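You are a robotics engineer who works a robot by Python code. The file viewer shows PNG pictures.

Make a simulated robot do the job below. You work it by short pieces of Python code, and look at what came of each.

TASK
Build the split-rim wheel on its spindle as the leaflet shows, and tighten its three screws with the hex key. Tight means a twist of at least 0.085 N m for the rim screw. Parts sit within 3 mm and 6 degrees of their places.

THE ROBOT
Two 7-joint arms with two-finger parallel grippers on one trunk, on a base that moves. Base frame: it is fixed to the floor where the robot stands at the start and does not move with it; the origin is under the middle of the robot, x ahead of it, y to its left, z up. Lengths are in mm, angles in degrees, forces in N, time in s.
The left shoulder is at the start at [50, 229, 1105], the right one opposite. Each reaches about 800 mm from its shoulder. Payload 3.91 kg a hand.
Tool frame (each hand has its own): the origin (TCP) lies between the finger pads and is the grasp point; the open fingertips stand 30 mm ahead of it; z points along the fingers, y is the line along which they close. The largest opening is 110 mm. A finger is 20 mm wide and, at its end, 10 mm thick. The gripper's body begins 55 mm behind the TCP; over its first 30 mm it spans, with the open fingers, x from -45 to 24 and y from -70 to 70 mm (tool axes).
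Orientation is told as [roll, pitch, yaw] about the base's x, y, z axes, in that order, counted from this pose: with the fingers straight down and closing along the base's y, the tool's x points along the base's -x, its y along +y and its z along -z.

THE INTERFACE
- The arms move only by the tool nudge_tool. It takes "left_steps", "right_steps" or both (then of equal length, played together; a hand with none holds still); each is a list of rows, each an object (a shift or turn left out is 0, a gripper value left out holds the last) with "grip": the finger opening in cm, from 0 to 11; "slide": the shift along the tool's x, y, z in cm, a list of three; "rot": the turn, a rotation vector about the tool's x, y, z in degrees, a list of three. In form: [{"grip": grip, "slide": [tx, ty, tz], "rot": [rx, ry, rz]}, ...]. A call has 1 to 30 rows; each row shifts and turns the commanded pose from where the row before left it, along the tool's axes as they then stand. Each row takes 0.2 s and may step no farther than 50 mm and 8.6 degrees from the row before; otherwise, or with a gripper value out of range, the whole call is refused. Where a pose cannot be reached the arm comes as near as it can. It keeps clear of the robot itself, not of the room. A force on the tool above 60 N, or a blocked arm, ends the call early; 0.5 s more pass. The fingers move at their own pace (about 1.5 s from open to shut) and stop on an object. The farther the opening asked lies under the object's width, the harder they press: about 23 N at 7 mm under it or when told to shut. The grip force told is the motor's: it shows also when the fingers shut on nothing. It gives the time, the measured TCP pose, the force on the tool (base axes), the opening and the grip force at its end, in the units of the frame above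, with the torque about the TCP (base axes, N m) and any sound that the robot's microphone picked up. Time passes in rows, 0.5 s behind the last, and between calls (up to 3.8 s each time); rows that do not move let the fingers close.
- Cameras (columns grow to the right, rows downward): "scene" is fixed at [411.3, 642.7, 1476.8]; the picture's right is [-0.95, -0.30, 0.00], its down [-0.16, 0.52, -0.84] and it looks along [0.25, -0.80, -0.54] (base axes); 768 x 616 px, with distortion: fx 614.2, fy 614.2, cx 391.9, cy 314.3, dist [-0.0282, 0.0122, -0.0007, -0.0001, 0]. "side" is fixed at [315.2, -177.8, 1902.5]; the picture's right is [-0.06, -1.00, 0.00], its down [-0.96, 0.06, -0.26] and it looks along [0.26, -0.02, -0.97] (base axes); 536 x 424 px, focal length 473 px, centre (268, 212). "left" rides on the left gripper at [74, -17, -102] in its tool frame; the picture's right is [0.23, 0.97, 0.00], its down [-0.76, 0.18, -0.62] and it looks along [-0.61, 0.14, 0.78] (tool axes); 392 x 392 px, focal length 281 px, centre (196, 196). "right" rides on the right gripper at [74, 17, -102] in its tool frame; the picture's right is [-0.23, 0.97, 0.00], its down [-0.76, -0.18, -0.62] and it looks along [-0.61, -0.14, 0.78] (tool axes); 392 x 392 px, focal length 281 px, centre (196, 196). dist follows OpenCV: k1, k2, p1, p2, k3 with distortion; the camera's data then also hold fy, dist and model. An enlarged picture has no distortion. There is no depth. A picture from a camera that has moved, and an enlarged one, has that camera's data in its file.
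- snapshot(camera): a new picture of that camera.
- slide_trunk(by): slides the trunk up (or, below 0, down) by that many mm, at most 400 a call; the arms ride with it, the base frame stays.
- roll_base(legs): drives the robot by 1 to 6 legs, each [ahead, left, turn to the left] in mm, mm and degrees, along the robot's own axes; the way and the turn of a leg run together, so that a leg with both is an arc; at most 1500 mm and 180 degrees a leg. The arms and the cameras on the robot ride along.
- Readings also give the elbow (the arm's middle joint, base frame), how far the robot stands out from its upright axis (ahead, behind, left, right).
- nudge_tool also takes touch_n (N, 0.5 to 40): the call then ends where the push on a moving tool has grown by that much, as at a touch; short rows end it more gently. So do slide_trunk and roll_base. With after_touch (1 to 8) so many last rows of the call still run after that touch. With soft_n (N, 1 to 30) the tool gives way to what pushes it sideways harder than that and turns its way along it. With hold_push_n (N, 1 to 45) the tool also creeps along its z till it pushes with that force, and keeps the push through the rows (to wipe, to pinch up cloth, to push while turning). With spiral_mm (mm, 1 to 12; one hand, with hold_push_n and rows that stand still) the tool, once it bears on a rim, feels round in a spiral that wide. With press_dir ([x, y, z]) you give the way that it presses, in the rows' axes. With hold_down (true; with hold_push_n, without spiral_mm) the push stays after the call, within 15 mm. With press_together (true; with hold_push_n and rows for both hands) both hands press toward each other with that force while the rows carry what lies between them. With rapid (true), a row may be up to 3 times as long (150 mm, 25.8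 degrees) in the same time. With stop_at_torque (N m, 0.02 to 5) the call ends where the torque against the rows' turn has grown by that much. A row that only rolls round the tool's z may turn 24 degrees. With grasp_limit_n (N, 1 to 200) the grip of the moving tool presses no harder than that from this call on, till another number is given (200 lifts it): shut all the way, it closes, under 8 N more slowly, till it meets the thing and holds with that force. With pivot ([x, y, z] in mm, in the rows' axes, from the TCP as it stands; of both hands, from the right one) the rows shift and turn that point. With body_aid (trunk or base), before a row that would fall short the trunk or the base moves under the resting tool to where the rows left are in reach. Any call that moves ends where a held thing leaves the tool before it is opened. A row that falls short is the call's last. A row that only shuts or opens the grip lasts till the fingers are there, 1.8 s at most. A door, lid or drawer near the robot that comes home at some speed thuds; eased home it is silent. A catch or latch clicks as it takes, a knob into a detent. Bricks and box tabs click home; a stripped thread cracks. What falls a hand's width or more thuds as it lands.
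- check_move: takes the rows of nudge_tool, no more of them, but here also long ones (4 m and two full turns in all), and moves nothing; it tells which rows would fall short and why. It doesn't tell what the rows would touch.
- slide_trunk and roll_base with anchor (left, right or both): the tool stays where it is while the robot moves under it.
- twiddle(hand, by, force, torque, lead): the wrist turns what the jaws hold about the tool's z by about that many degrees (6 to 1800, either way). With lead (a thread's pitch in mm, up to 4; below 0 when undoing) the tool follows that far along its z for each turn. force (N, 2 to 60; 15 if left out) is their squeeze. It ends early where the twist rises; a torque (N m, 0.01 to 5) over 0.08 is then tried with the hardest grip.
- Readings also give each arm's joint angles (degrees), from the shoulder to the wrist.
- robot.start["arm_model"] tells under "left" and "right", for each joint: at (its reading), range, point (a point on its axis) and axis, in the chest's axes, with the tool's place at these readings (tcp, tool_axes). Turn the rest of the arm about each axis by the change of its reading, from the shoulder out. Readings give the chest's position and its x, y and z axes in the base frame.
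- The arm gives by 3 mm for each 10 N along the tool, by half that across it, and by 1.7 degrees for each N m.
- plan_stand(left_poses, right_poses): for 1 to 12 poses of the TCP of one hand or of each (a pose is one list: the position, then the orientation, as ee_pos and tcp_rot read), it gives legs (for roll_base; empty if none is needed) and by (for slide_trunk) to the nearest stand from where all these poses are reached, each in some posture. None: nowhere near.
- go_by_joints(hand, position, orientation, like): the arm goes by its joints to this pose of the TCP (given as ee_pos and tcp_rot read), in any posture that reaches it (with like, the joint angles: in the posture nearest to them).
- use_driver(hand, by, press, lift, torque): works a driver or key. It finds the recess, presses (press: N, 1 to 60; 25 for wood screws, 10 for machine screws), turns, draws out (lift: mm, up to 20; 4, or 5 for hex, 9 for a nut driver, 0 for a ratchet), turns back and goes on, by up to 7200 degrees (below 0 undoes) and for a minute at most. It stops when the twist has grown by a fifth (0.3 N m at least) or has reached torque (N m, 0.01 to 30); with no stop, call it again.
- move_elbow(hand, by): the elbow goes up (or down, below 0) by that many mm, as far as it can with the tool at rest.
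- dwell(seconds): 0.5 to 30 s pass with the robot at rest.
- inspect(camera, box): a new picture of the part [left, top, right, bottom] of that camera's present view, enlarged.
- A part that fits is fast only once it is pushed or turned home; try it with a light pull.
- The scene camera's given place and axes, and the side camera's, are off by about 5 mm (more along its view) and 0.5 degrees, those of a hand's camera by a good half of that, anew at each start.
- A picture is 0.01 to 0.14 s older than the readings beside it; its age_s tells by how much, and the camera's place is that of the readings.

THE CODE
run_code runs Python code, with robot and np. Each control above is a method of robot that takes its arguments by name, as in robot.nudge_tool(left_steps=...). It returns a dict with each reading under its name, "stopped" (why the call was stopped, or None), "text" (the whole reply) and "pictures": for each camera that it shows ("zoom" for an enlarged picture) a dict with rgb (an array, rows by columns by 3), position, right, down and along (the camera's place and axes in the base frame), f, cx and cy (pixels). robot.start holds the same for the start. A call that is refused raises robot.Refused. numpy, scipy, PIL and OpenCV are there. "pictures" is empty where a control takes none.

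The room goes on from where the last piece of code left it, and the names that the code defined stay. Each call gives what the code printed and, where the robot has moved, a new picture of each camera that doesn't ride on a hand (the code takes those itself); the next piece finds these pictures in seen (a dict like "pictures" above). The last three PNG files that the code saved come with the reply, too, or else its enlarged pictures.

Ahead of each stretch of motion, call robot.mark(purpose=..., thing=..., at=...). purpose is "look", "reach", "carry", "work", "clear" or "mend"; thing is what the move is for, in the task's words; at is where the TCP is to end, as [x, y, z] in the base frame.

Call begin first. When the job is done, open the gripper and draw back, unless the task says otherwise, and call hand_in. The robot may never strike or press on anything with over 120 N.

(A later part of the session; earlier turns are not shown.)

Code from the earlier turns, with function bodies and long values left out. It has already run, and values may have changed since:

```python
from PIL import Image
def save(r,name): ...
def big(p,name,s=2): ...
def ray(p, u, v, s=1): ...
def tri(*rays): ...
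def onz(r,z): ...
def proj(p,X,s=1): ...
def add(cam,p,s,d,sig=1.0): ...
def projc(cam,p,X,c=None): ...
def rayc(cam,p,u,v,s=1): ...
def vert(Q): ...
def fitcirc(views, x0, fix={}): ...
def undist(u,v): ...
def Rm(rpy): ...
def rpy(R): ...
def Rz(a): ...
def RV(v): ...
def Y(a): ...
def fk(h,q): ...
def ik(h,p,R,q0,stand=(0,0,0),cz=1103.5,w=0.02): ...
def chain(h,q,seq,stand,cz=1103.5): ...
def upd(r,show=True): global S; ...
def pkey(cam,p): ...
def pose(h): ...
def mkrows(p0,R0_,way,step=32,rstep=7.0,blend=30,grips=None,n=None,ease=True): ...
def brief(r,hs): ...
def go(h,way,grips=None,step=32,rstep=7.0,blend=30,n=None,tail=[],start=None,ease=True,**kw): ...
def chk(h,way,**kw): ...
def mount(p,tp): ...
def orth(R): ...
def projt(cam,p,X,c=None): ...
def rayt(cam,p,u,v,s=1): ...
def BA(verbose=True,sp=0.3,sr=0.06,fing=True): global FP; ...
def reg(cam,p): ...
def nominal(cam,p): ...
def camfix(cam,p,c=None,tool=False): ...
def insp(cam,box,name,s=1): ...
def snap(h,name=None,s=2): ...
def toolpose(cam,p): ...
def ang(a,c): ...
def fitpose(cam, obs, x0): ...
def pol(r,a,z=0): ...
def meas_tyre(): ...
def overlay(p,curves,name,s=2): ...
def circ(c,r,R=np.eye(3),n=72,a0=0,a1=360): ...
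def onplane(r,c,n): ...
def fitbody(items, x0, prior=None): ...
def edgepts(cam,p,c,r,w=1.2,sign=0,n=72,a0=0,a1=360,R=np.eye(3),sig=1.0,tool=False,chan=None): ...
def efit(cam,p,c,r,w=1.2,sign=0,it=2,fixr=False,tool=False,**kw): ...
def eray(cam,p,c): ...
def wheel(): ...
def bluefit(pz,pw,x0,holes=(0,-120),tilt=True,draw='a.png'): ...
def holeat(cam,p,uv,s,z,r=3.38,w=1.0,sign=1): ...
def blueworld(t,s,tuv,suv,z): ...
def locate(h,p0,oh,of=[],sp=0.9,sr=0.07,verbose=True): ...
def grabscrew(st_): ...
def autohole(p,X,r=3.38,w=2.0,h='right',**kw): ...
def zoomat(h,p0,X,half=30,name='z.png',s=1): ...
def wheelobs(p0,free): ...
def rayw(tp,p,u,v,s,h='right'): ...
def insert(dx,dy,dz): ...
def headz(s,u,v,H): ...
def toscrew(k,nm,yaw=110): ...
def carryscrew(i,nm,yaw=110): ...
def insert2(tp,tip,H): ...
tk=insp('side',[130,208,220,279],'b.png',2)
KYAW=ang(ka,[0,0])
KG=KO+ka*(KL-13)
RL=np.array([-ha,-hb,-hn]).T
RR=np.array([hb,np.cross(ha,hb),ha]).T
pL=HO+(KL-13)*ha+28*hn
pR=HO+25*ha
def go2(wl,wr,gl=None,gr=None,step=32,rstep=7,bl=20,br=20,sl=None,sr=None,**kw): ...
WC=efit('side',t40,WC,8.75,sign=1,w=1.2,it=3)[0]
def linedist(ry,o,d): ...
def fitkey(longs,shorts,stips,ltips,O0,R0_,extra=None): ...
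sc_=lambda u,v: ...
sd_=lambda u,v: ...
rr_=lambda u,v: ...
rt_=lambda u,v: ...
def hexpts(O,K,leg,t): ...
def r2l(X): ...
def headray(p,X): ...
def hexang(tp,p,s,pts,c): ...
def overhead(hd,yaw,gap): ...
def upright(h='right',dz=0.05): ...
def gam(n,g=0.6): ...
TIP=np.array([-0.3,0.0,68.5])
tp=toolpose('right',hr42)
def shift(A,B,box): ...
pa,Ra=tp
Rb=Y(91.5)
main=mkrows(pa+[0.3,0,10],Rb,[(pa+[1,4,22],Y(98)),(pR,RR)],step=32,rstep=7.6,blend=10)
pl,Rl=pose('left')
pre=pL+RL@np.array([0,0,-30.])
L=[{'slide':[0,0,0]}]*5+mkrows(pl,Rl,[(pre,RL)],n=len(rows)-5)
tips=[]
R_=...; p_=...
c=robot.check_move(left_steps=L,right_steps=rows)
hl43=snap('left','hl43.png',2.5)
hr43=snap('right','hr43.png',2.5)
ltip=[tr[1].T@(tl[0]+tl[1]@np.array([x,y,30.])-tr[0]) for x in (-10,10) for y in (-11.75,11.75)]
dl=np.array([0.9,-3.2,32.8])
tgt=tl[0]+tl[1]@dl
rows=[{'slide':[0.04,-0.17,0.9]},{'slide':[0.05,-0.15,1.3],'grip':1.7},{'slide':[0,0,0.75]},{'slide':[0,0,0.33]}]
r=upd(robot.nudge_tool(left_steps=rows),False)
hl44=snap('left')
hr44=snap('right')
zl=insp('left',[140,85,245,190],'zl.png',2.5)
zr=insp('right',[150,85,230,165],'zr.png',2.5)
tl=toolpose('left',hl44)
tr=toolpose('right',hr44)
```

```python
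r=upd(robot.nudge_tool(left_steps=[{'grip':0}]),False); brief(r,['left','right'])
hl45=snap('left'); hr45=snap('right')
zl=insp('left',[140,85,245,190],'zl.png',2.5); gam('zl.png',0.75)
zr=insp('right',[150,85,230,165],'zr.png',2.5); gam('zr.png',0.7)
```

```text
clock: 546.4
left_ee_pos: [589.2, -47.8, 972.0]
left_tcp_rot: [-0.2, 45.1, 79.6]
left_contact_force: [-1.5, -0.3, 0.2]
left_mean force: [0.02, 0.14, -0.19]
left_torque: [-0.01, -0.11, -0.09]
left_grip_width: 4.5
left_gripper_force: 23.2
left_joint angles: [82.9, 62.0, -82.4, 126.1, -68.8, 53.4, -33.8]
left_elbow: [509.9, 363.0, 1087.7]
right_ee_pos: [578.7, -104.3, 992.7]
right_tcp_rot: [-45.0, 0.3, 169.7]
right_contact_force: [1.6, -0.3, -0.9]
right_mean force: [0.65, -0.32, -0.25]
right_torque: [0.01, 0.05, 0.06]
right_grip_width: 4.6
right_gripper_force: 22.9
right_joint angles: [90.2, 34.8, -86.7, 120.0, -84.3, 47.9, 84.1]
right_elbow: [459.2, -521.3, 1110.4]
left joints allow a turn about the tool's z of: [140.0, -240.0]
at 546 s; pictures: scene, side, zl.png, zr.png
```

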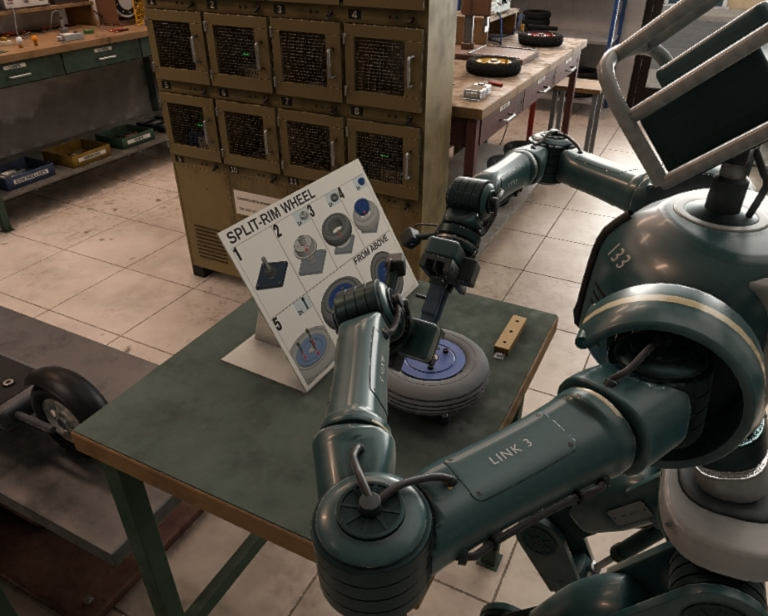

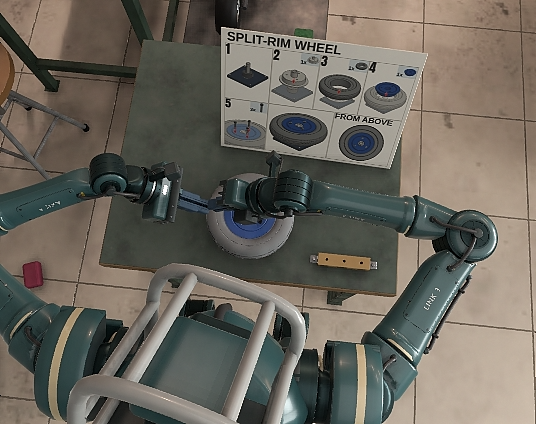

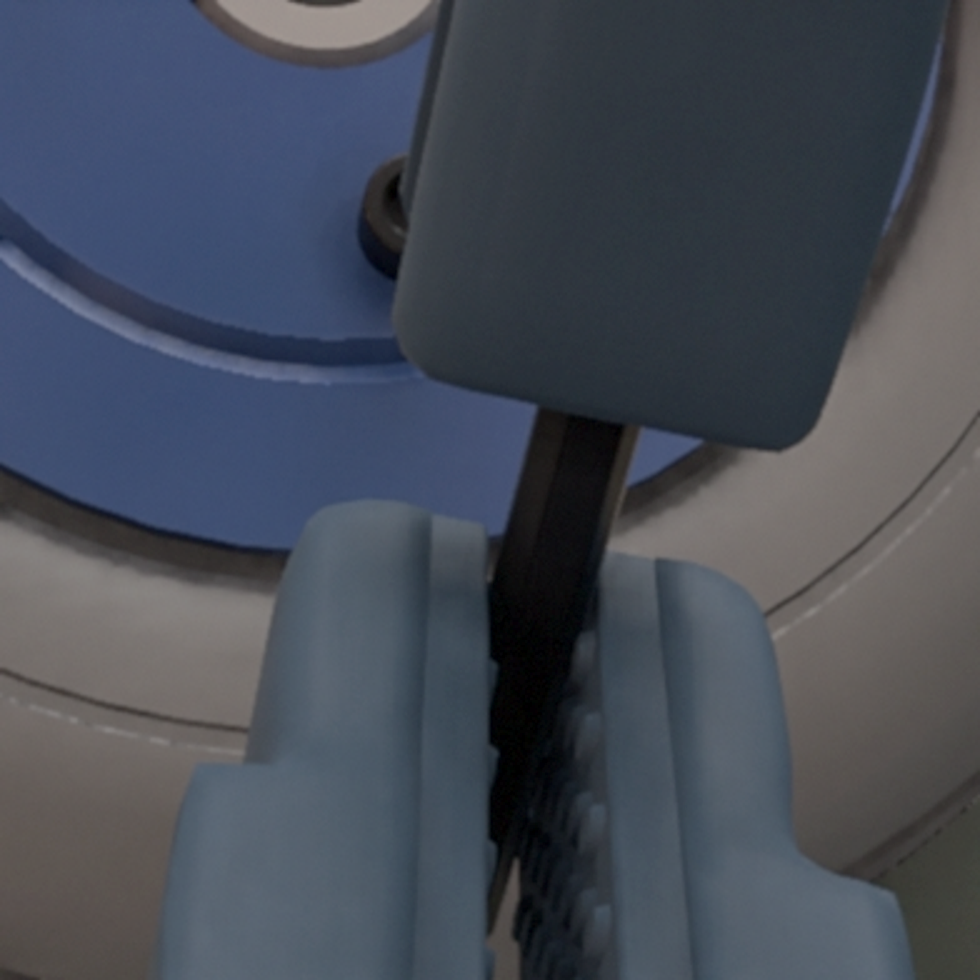

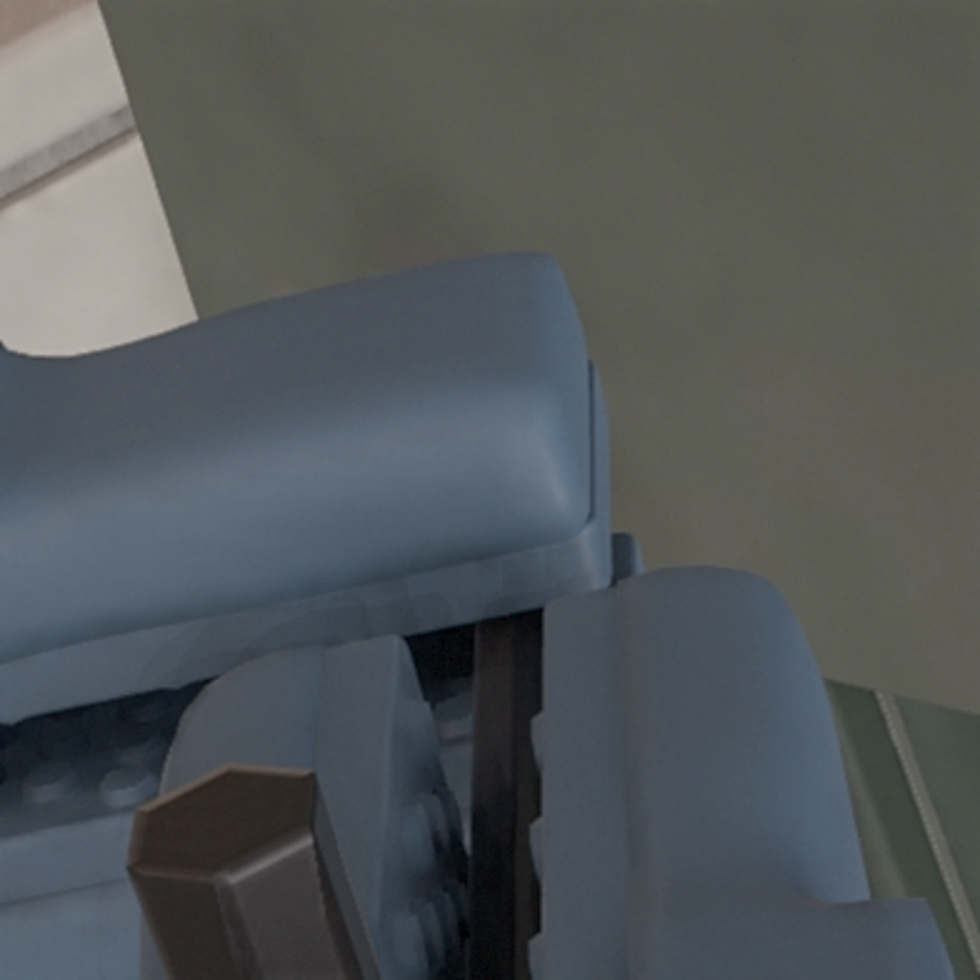

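```python
pr,Rr_=pose('right'); endR=pr-Rr_[:,2]*110+np.array([0,-35,-10])
robot.mark(purpose='clear',thing='right hand lets go of the hex key',at=[float(x) for x in endR])
rows=[{'grip':2.6}]+mkrows(pr,Rr_,[(pr-Rr_[:,2]*85,None),(endR,None)],step=32,blend=12)
print(robot.check_move(right_steps=rows)['text'])
r=upd(robot.nudge_tool(right_steps=rows),False); brief(r,['left','right'])
hl46=snap('left','hl46.png',2.5); gam('hl46.png',0.75)
hr46=snap('right','hr46.png',2.5); gam('hr46.png',0.75)
sd=insp('side',[170,160,290,250],'sd.png',1.8); gam('sd.png',0.75)
```

```text
every row is in reach
clock: 548.6
left_ee_pos: [589.4, -47.7, 972.0]
left_tcp_rot: [0.1, 45.1, 79.9]
left_contact_force: [1.3, -0.6, 0.2]
left_torque: [0.01, -0.01, -0.01]
left_grip_width: 4.5
left_gripper_force: 22.8
left_joint angles: [82.7, 62.0, -82.5, 126.0, -69.0, 53.2, -33.7]
left_elbow: [509.9, 363.0, 1087.7]
right_ee_pos: [565.9, -216.7, 1060.0]
right_tcp_rot: [-45.2, 0.4, 169.6]
right_contact_force: [0.2, 0.0, 0.4]
right_torque: [-0.01, 0.04, -0.02]
right_grip_width: 26.0
right_gripper_force: 0.0
right_joint angles: [93.0, 54.7, -76.1, 122.5, -63.3, 60.4, 66.8]
right_elbow: [373.0, -590.7, 1126.2]
right joints allow a turn about the tool's z of: [110.0, -240.0]
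at 549 s; pictures: scene, side, hl46.png, hr46.png, sd.png
```

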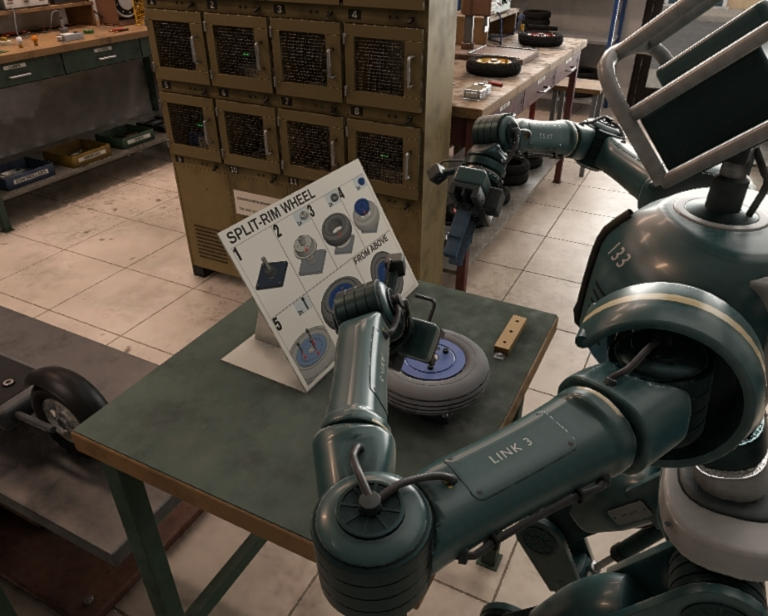

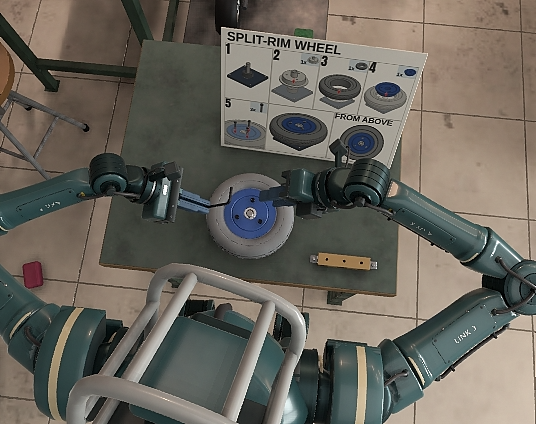

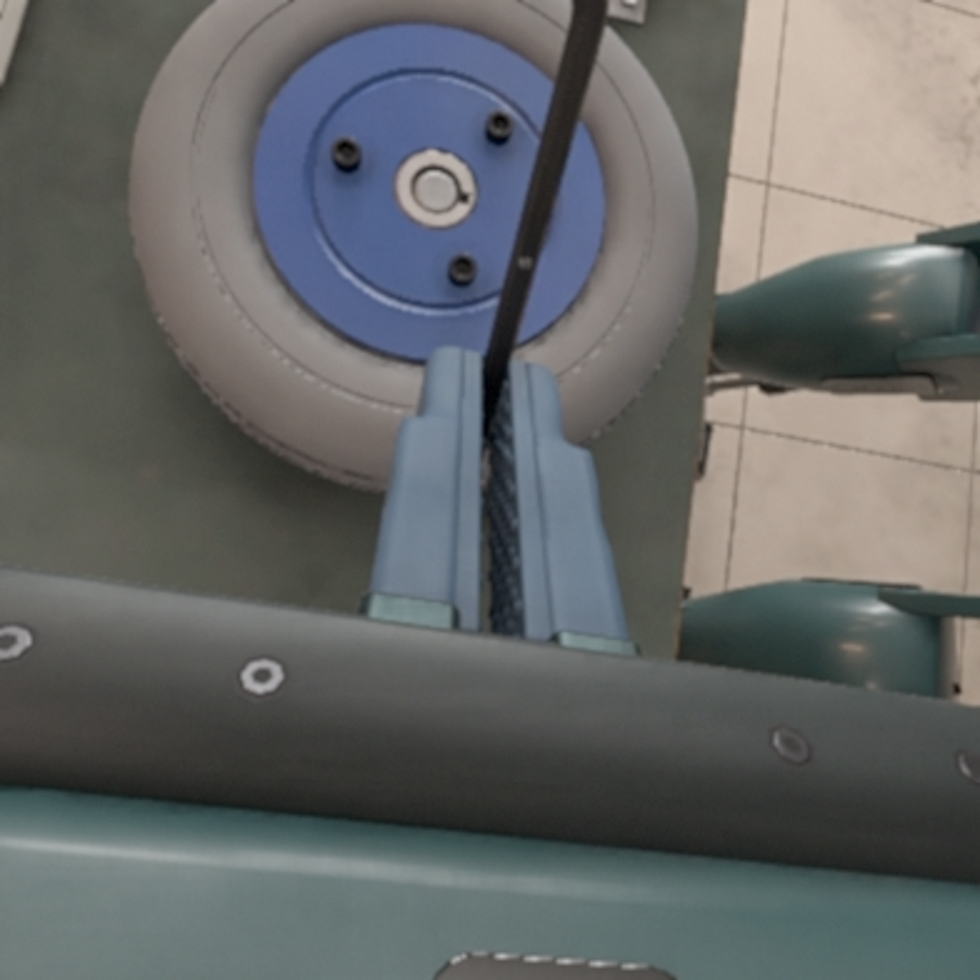

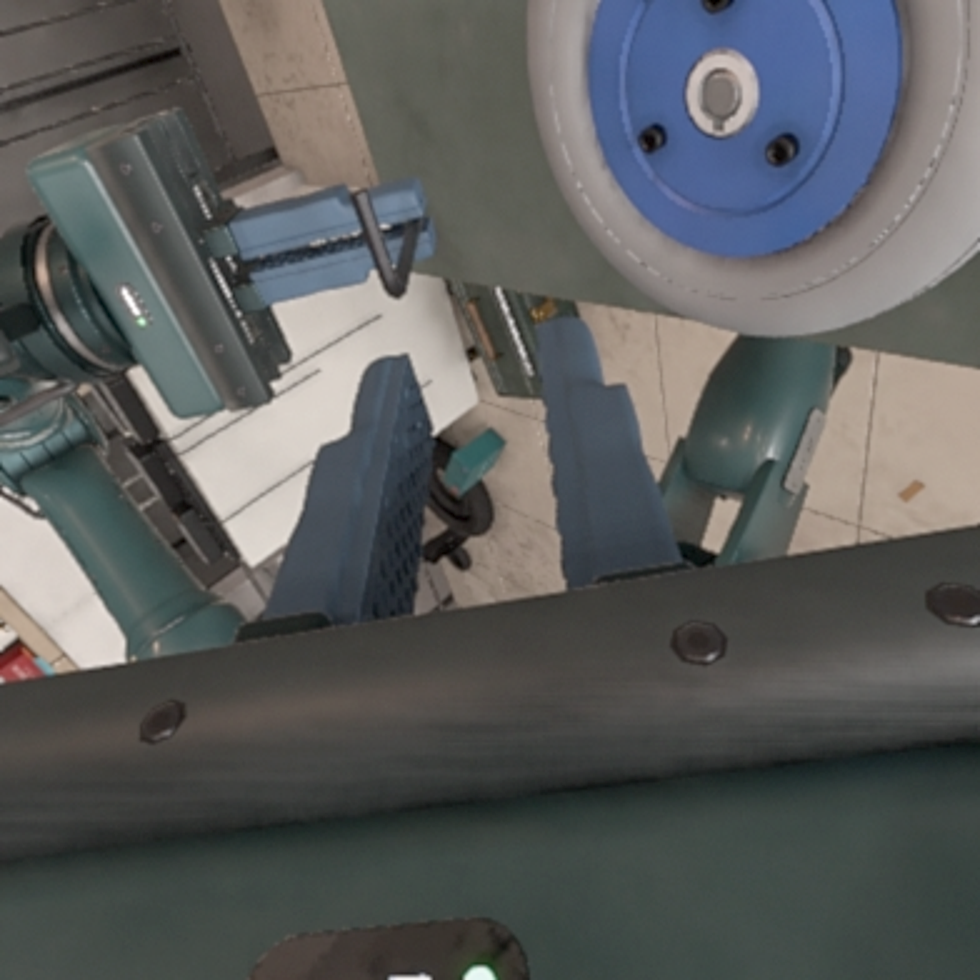

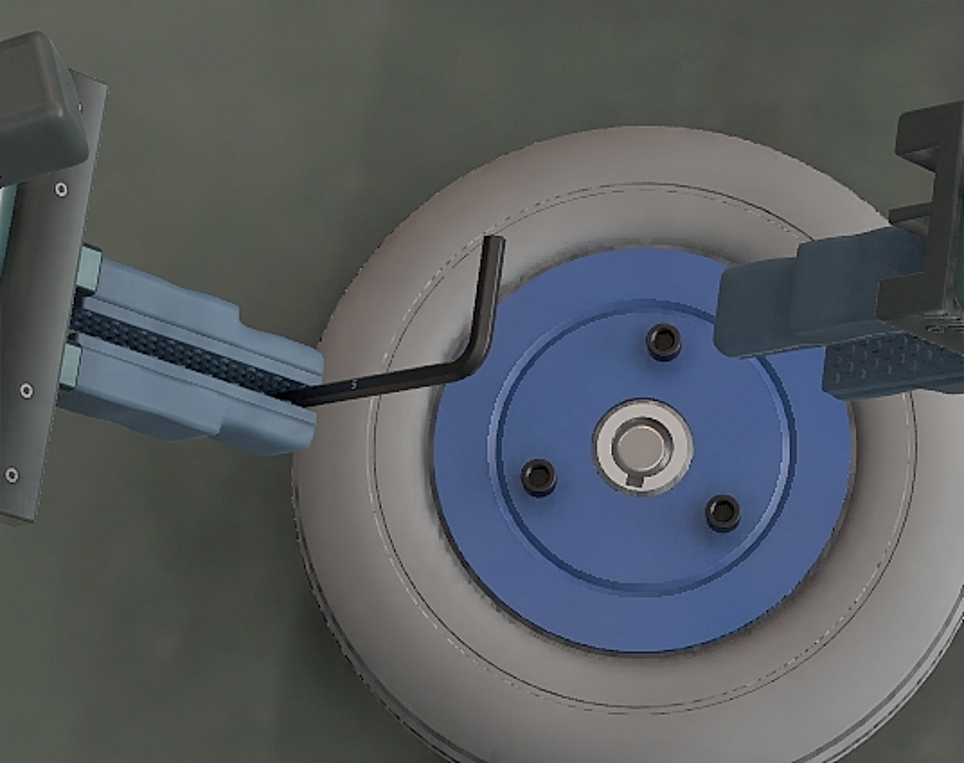

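```python
tl=toolpose('left',hl46); tr=toolpose('right',hr46)
st,e=tri(rayw(tr,hr46,360,194,2.5),rayc('side',sd,494,238,1.8)); print('short tip in left tool',tl[1].T@(st-tl[0]),e)
goal=np.array([KG[0],KG[1],831.0])
robot.mark(purpose='carry',thing='hex key back to its place on the table',at=[float(x) for x in goal])
way=[(goal+[4,-8,100],KYAW),(goal+[0,0,11],KYAW)]
rows=mkrows(tl[0],tl[1],way,step=32,blend=25)
p_,R_=tl[0].copy(),tl[1].copy(); out=[]
for x in rows:
    p_=p_+R_@np.array(x['slide'])*10; R_=R_@RV(np.array(x['rot']))
    q=[p_+R_@np.array(v) for v in ([79,0,25],[79,-33,25],[0,0,30])]
    out.append([v for X in q for v in (np.linalg.norm(X[:2]-WC[:2]),X[2])])
print(np.round(out)); print(p_,rpy(R_))
c=robot.check_move(left_steps=rows); print(c['text'])
out=np.array(out); ok=all(((out[:,k]>118)|(out[:,k+1]>905)).all() for k in (0,2,4))
assert ok and 'every row is in reach' in c['text'] and abs((tl[1].T@(st-tl[0]))[2]-25)<5
r=upd(robot.nudge_tool(left_steps=rows),False); brief(r,['left'])
hl47=snap('left','hl47.png',2.5); gam('hl47.png',0.75)
tl=toolpose('left',hl47); print(tl[0],rpy(tl[1]))
c_=projc('scene',seen['scene'],goal+[-10,-30,-20]); sk=insp('scene',[c_[0]-55,c_[1]-44,c_[0]+55,c_[1]+44],'sk.png',1.3); gam('sk.png',0.75)
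```

```text
short tip in left tool [ 77.56 -31.24  26.55] [0.9176733060750436, 0.9176733060749006]
[[  43. 1003.   39. 1004.   94.  946.]
 [  56.  990.   45.  990.  111.  939.]
 [  70.  976.   55.  977.  127.  932.]
 [  84.  962.   67.  963.  144.  925.]
 [ 100.  948.   81.  948.  161.  918.]
 [ 116.  933.   95.  934.  178.  912.]
 [ 133.  919.  111.  920.  195.  906.]
 [ 147.  902.  124.  902.  208.  895.]
 [ 153.  876.  130.  876.  214.  871.]
 [ 156.  847.  133.  847.  217.  842.]
 [ 158.  825.  135.  825.  219.  820.]
 [ 159.  817.  136.  817.  219.  812.]]
[556.01  61.77 842.  ] [ 0.   -0.   65.77]
every row is in reach
clock: 551.4
left_ee_pos: [558.3, 58.5, 842.4]
left_tcp_rot: [-0.2, -0.1, 65.9]
left_contact_force: [-0.5, -0.2, -0.2]
left_torque: [0.04, 0.0, -0.01]
left_grip_width: 4.5
left_gripper_force: 23.1
left_joint angles: [85.2, 58.2, -102.4, 134.4, -103.7, 80.2, -26.4]
left_elbow: [526.5, 350.7, 1088.6]
left joints allow a turn about the tool's z of: [140.0, -200.0]
[557.04  59.22 842.95] [-0.17 -0.15 65.97]
at 551 s; pictures: scene, side, hl47.png, sk.png
```

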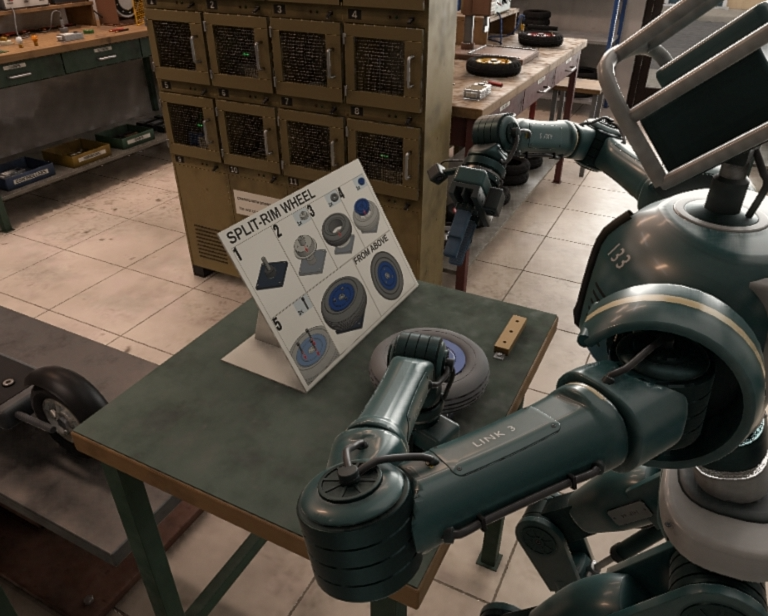

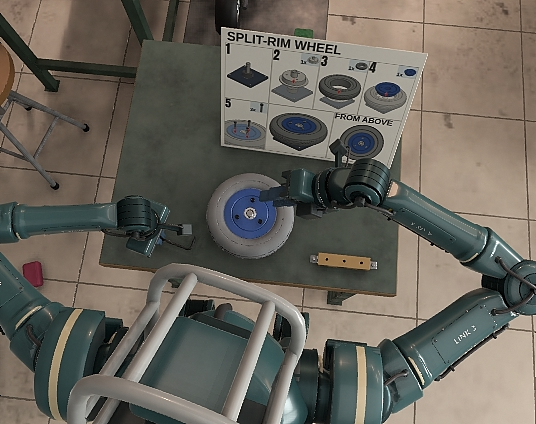

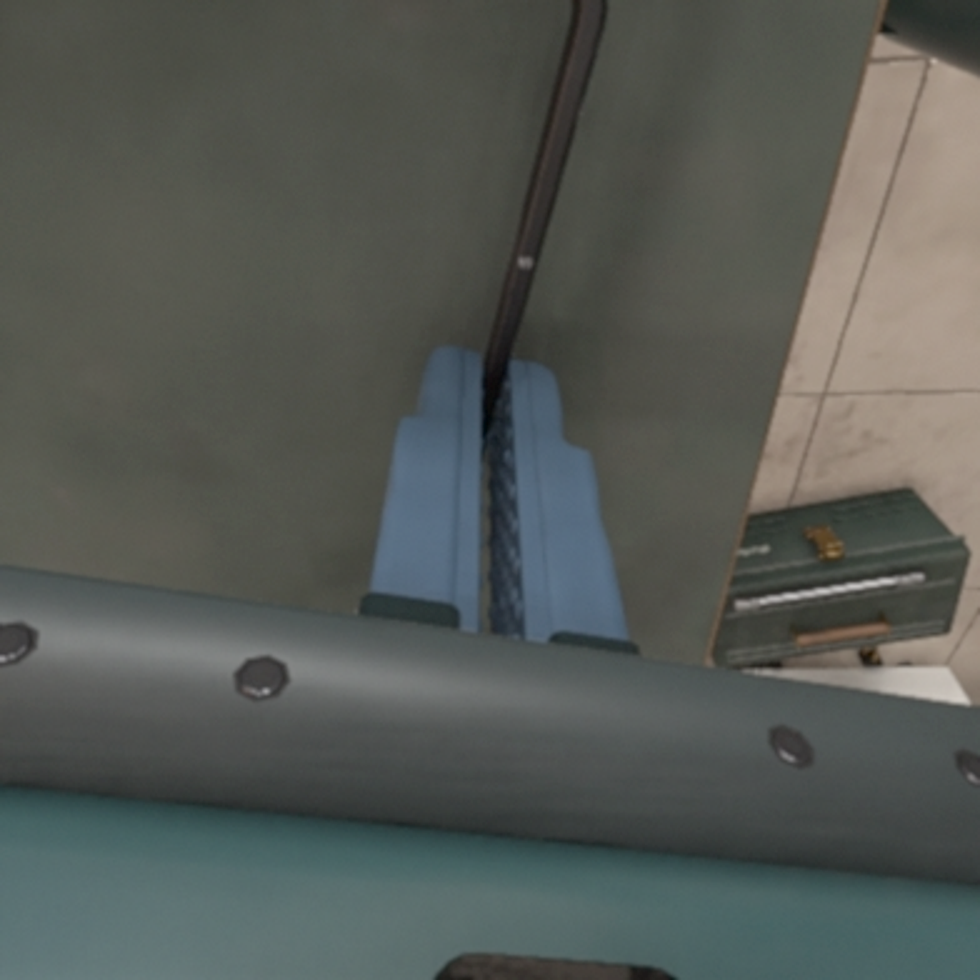

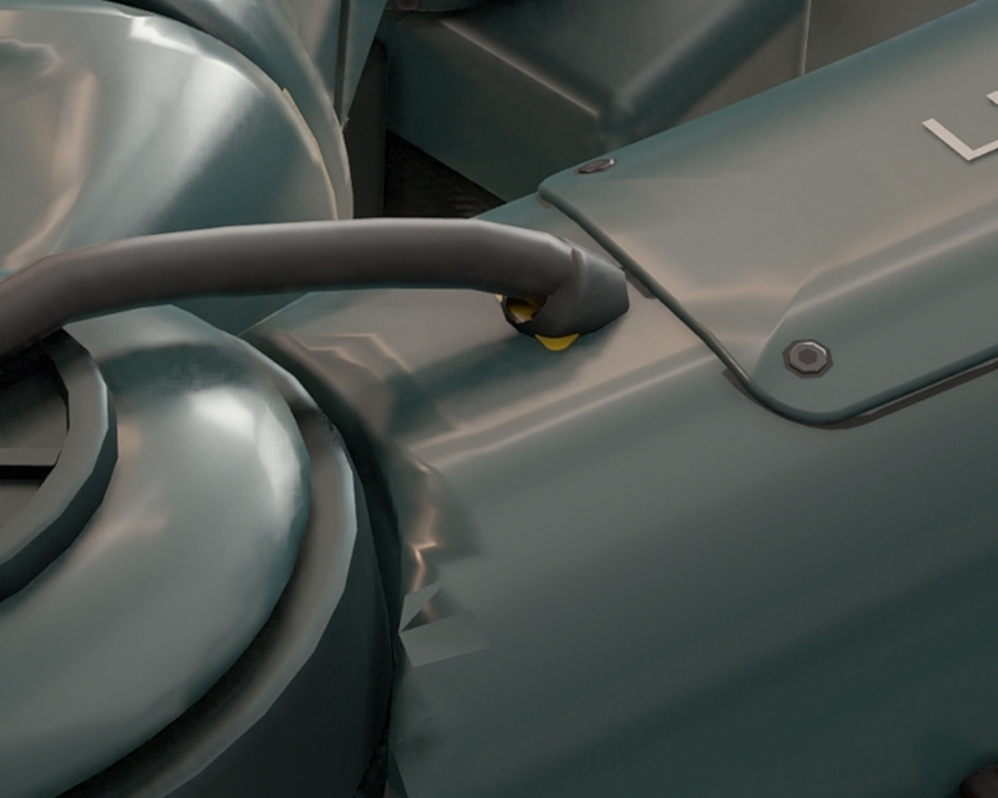

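```python
d=tl[1].T@np.array([-1.0,2.4,-4.0])/10
rows=[{'slide':[float(x) for x in d]}]+[{'slide':[0,0,z]} for z in (0.35,0.25,0.15,0.15,0.15,0.15,0.1)]
r=upd(robot.nudge_tool(left_steps=rows,touch_n=2.5),False); print(r['stopped']); brief(r,['left'])
hl48=snap('left','hl48.png',2.5); gam('hl48.png',0.75)
tl=toolpose('left',hl48); print(tl[0],rpy(tl[1]))
```

```text
stopped in row 7 (left hand): the force on the tool changed by as much as was asked; the commanded pose now lies on the row's line, as far along as the tool got
STOPPED stopped in row 7 (left hand): the force on the tool changed by as much as was asked; the commanded pose now lies on the row's line, as far along as the tool got
clock: 553.4
left_ee_pos: [556.3, 62.5, 830.7]
left_tcp_rot: [-0.2, -0.1, 65.9]
left_contact_force: [0.2, 0.2, -0.5]
left_torque: [-0.03, -0.02, -0.04]
left_grip_width: 4.5
left_gripper_force: 23.3
left_joint angles: [83.4, 58.7, -103.4, 134.1, -106.1, 79.0, -26.6]
left_elbow: [522.4, 357.5, 1084.3]
left joints allow a turn about the tool's z of: [150.0, -200.0]
stopped in row 7 (left hand): the force on the tool changed by as much as was asked; the commanded pose now lies on the row's line, as far along as the tool got
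[556.49  63.05 830.28] [-0.17 -0.13 65.99]
at 553 s; pictures: scene, side, hl48.png
```

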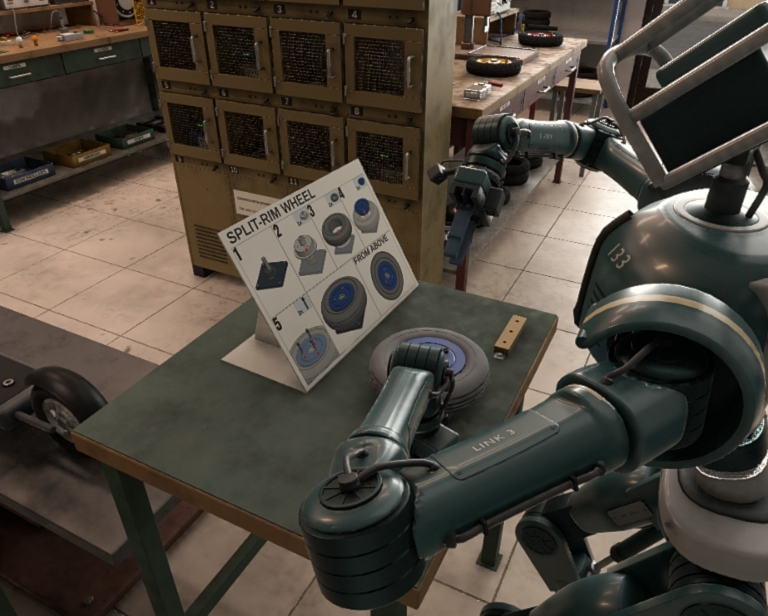

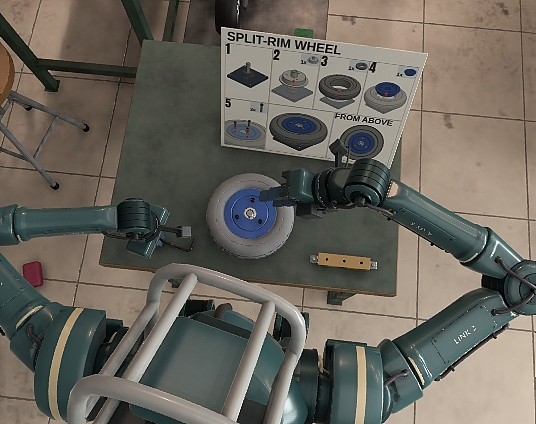

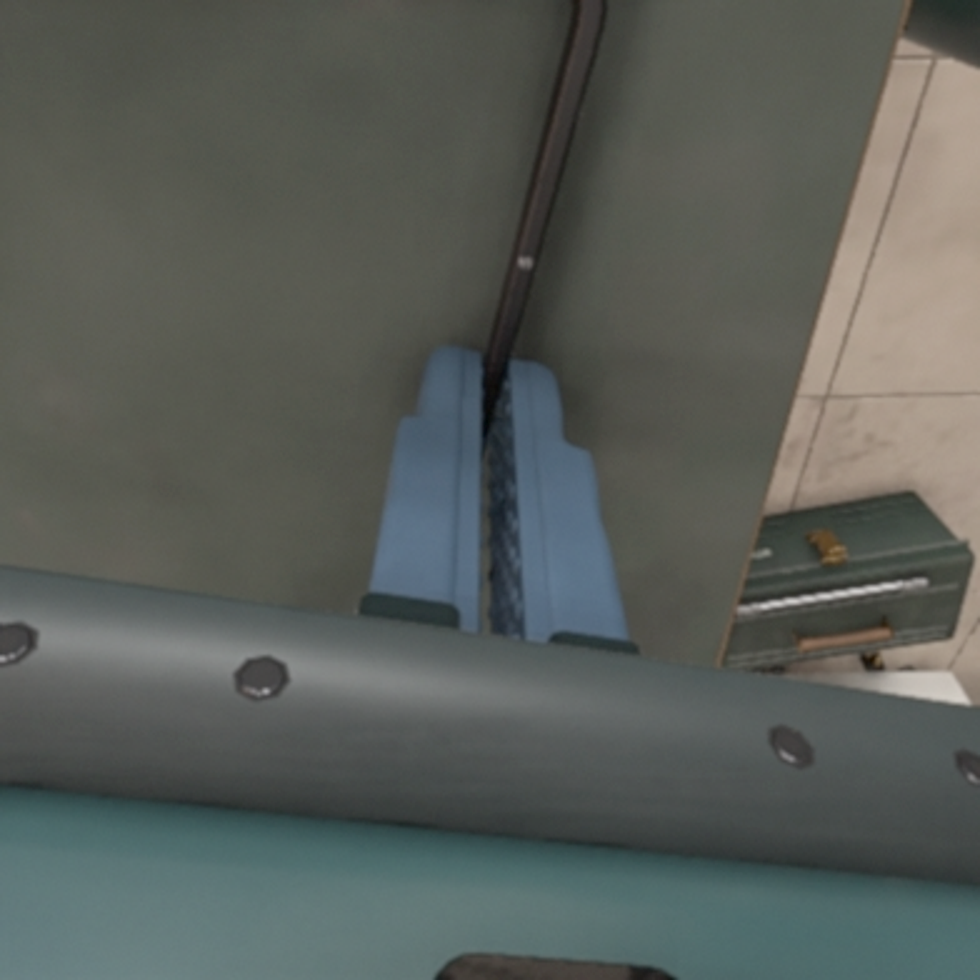

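```python
pl,Rl=pose('left'); endL=pl+np.array([-10,120,170])
robot.mark(purpose='clear',thing='let go of the hex key and draw back',at=[float(x) for x in endL])
rows=[{'grip':2.4}]+mkrows(pl,Rl,[(pl+[0,0,60],None),(endL,None)],step=36,blend=20,grips=[(0.3,50)])
c=robot.check_move(left_steps=rows); print(c['text'])
assert 'every row is in reach' in c['text']
r=upd(robot.nudge_tool(left_steps=rows),False); brief(r,['left','right']); print([l for l in r['text'].split('\n') if 'sound' in l or 'hear' in l])
k2=insp('side',[130,208,220,279],'k2.png',1.2)
A=Image.fromarray(tk['rgb']).resize((k2['rgb'].shape[1],k2['rgb'].shape[0])); B=Image.fromarray(k2['rgb'])
M=Image.new('RGB',(A.width*2,A.height)); M.paste(A,(0,0)); M.paste(B,(A.width,0)); M.save('m.png'); gam('m.png',0.7)
w1=insp('side',[195,165,305,265],'w1.png',1.8); gam('w1.png',0.75)
w2=insp('scene',[355,310,505,430],'w2.png',1.4); gam('w2.png',0.7)
```

```text
every row is in reach
clock: 555.8
left_ee_pos: [545.1, 182.7, 1000.2]
left_tcp_rot: [-0.3, 0.0, 66.0]
left_contact_force: [0.2, 0.1, 0.1]
left_torque: [-0.03, 0.01, 0.01]
left_grip_width: 49.8
left_gripper_force: 0.0
left_joint angles: [103.2, 86.8, -83.3, 137.4, -74.8, 102.6, -51.8]
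left_elbow: [393.8, 430.4, 1119.9]
right_ee_pos: [565.9, -216.6, 1059.7]
right_tcp_rot: [-45.1, 0.2, 169.6]
right_contact_force: [0.2, 0.5, -0.4]
right_torque: [-0.03, 0.01, -0.01]
right_grip_width: 26.0
right_gripper_force: 0.1
right_joint angles: [93.1, 54.6, -75.9, 122.4, -63.2, 60.6, 66.9]
right_elbow: [372.7, -588.0, 1123.1]
left joints allow a turn about the tool's z of: [120.0, -220.0]
[]
at 556 s; pictures: scene, side, m.png, w1.png, w2.png
```

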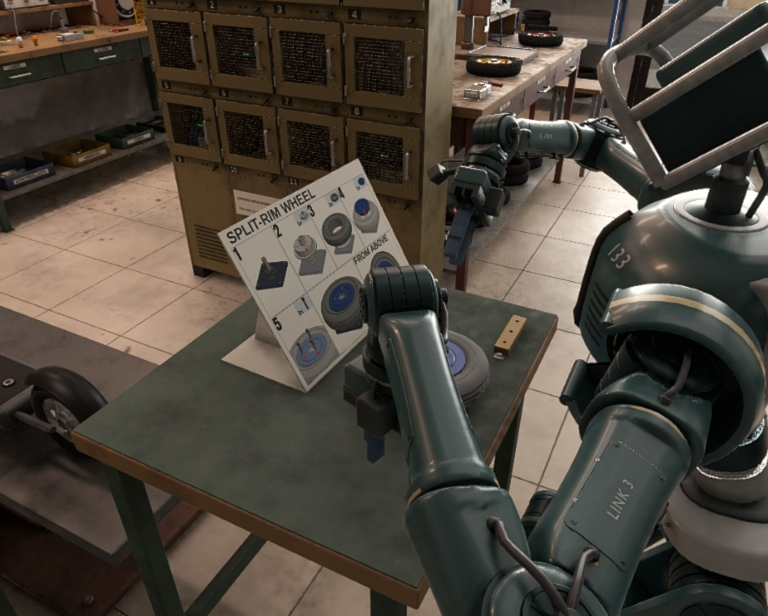

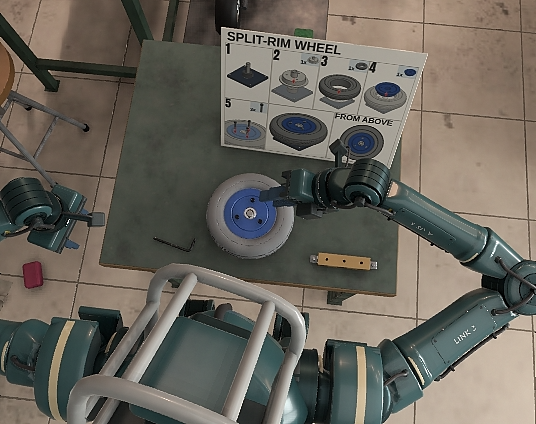

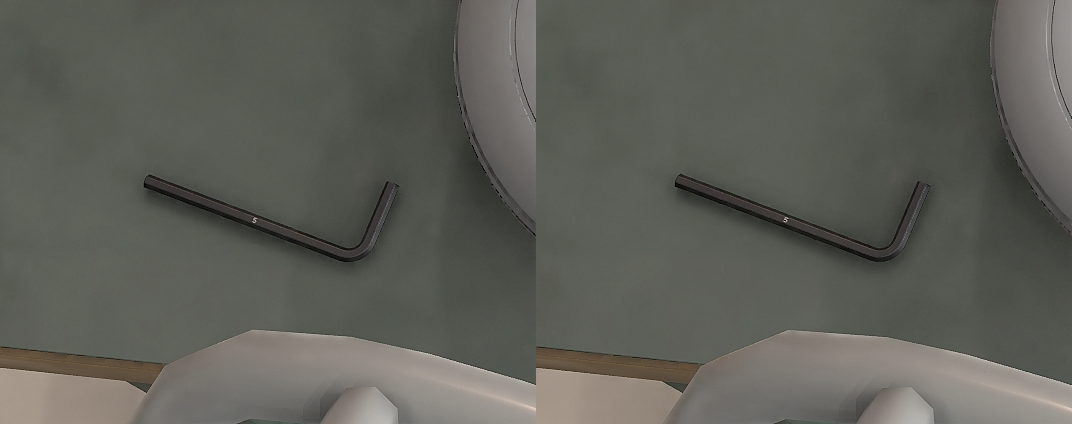

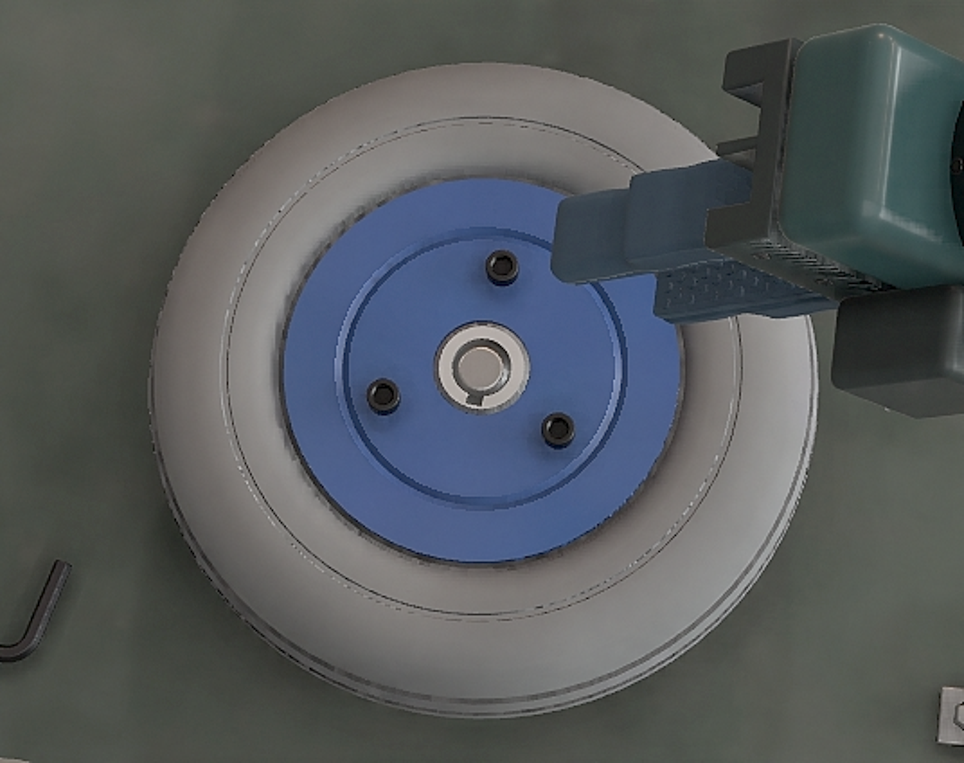

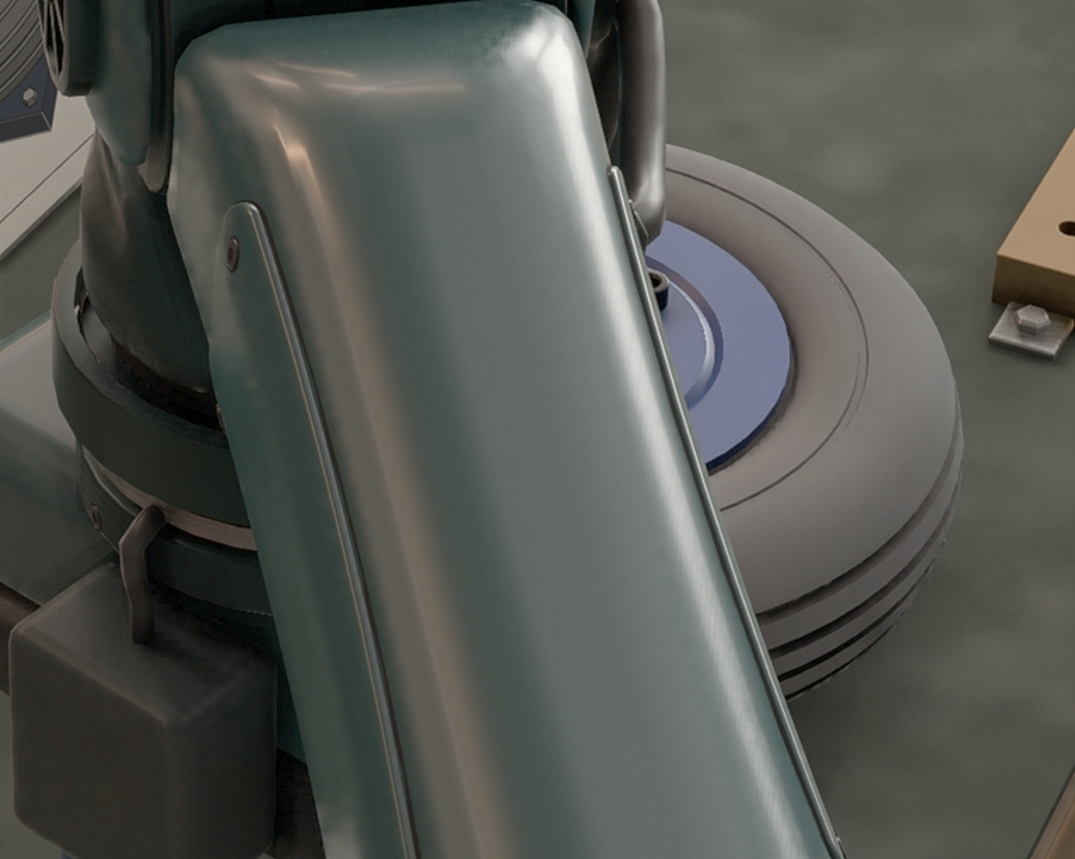

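```python
A=Image.fromarray(robot.start['pictures']['side']['rgb']); B=Image.fromarray(seen['side']['rgb'])
M=Image.new('RGB',(A.width*2,A.height)); M.paste(A,(0,0)); M.paste(B,(A.width,0)); M.resize((int(M.width*1.4),int(M.height*1.4)),Image.BICUBIC).save('m.png'); gam('m.png',0.8)
A=Image.fromarray(robot.start['pictures']['scene']['rgb']); B=Image.fromarray(seen['scene']['rgb'])
M=Image.new('RGB',(A.width*2,A.height)); M.paste(A,(0,0)); M.paste(B,(A.width,0)); M.save('m2.png')
hr49=snap('right'); zw=zoomat('right',hr49,WC,60,'zw.png',2.5); gam('zw.png',0.7)
```

```text
at 556 s; pictures: m.png, m2.png, zw.png
```

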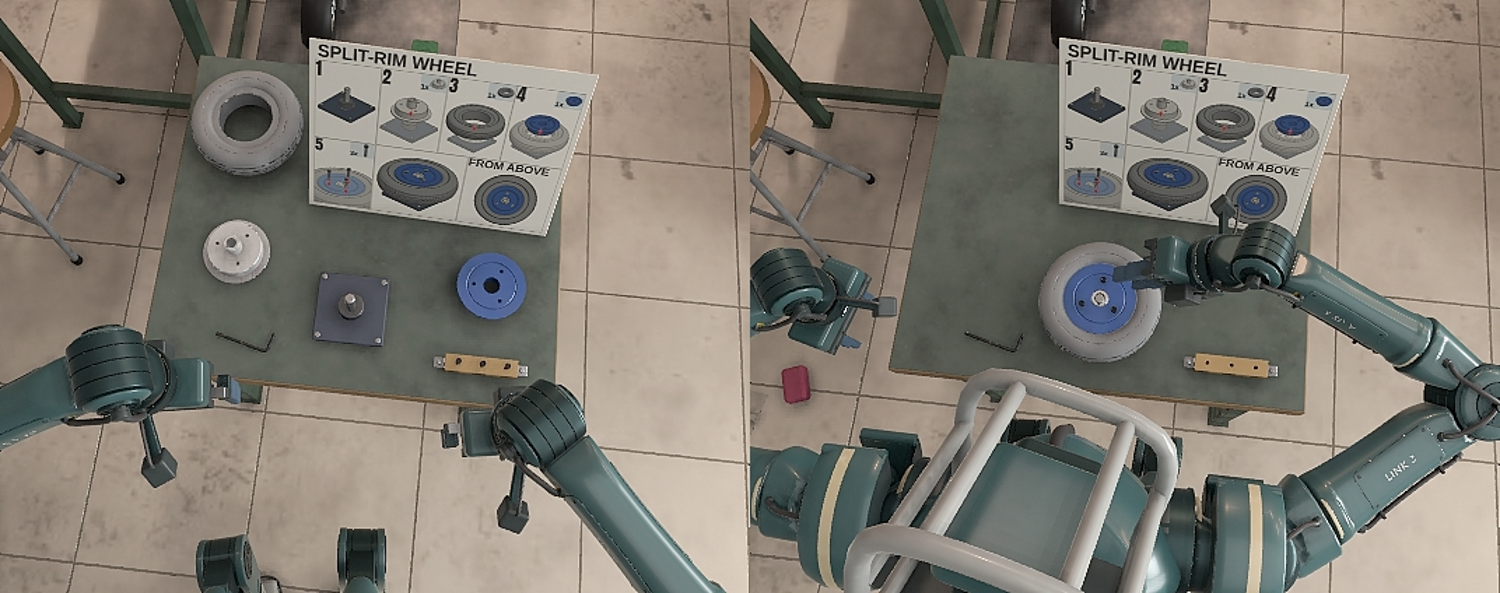

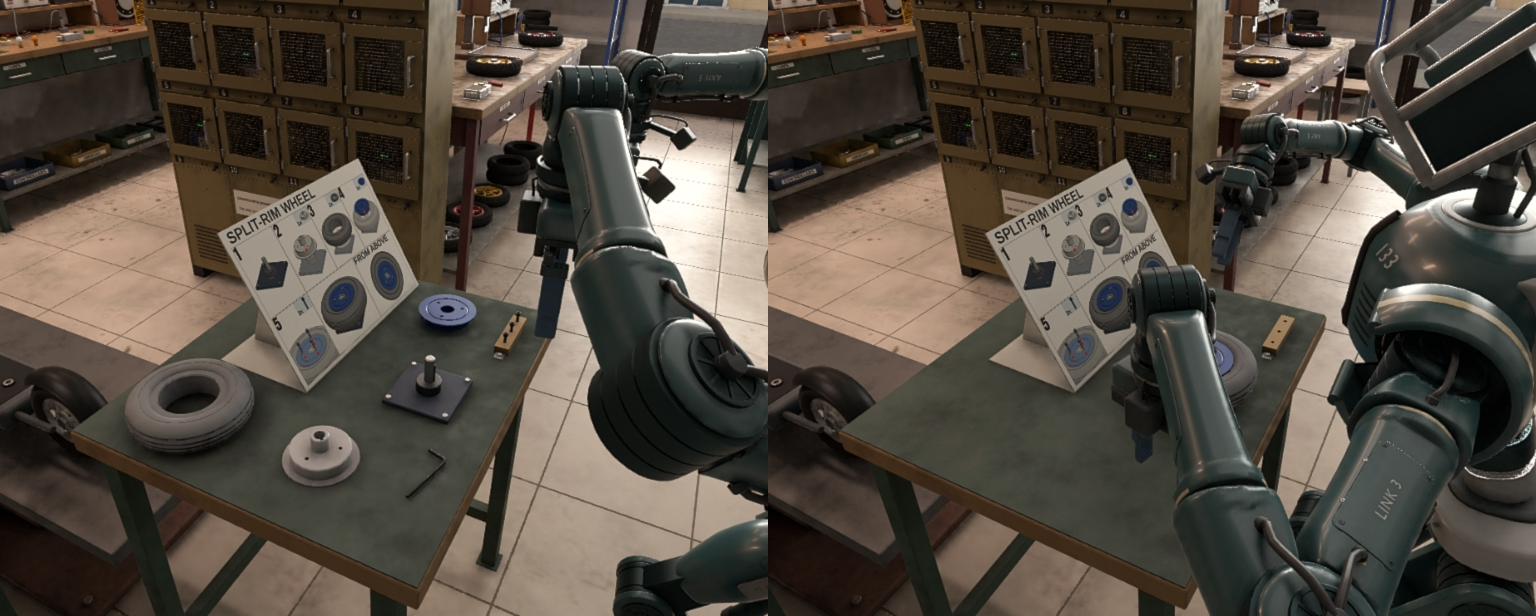

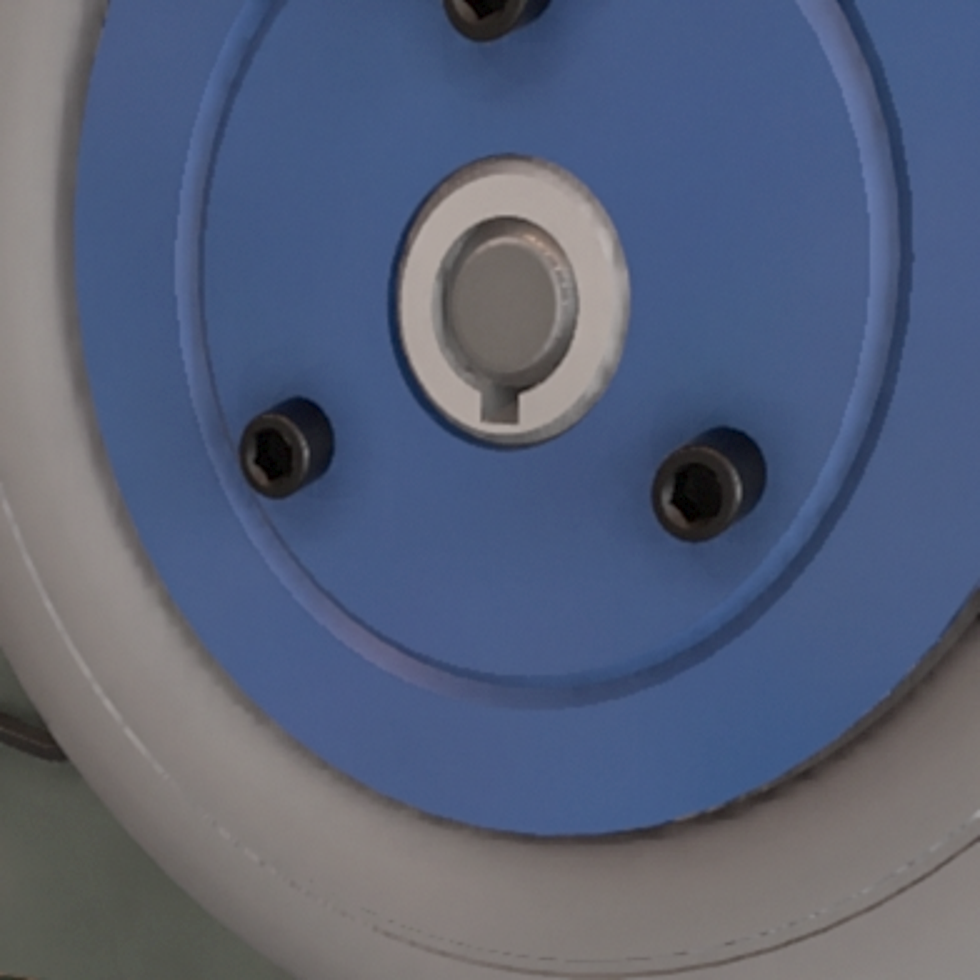

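Request:
hand_in()

```text
Handed in.
```

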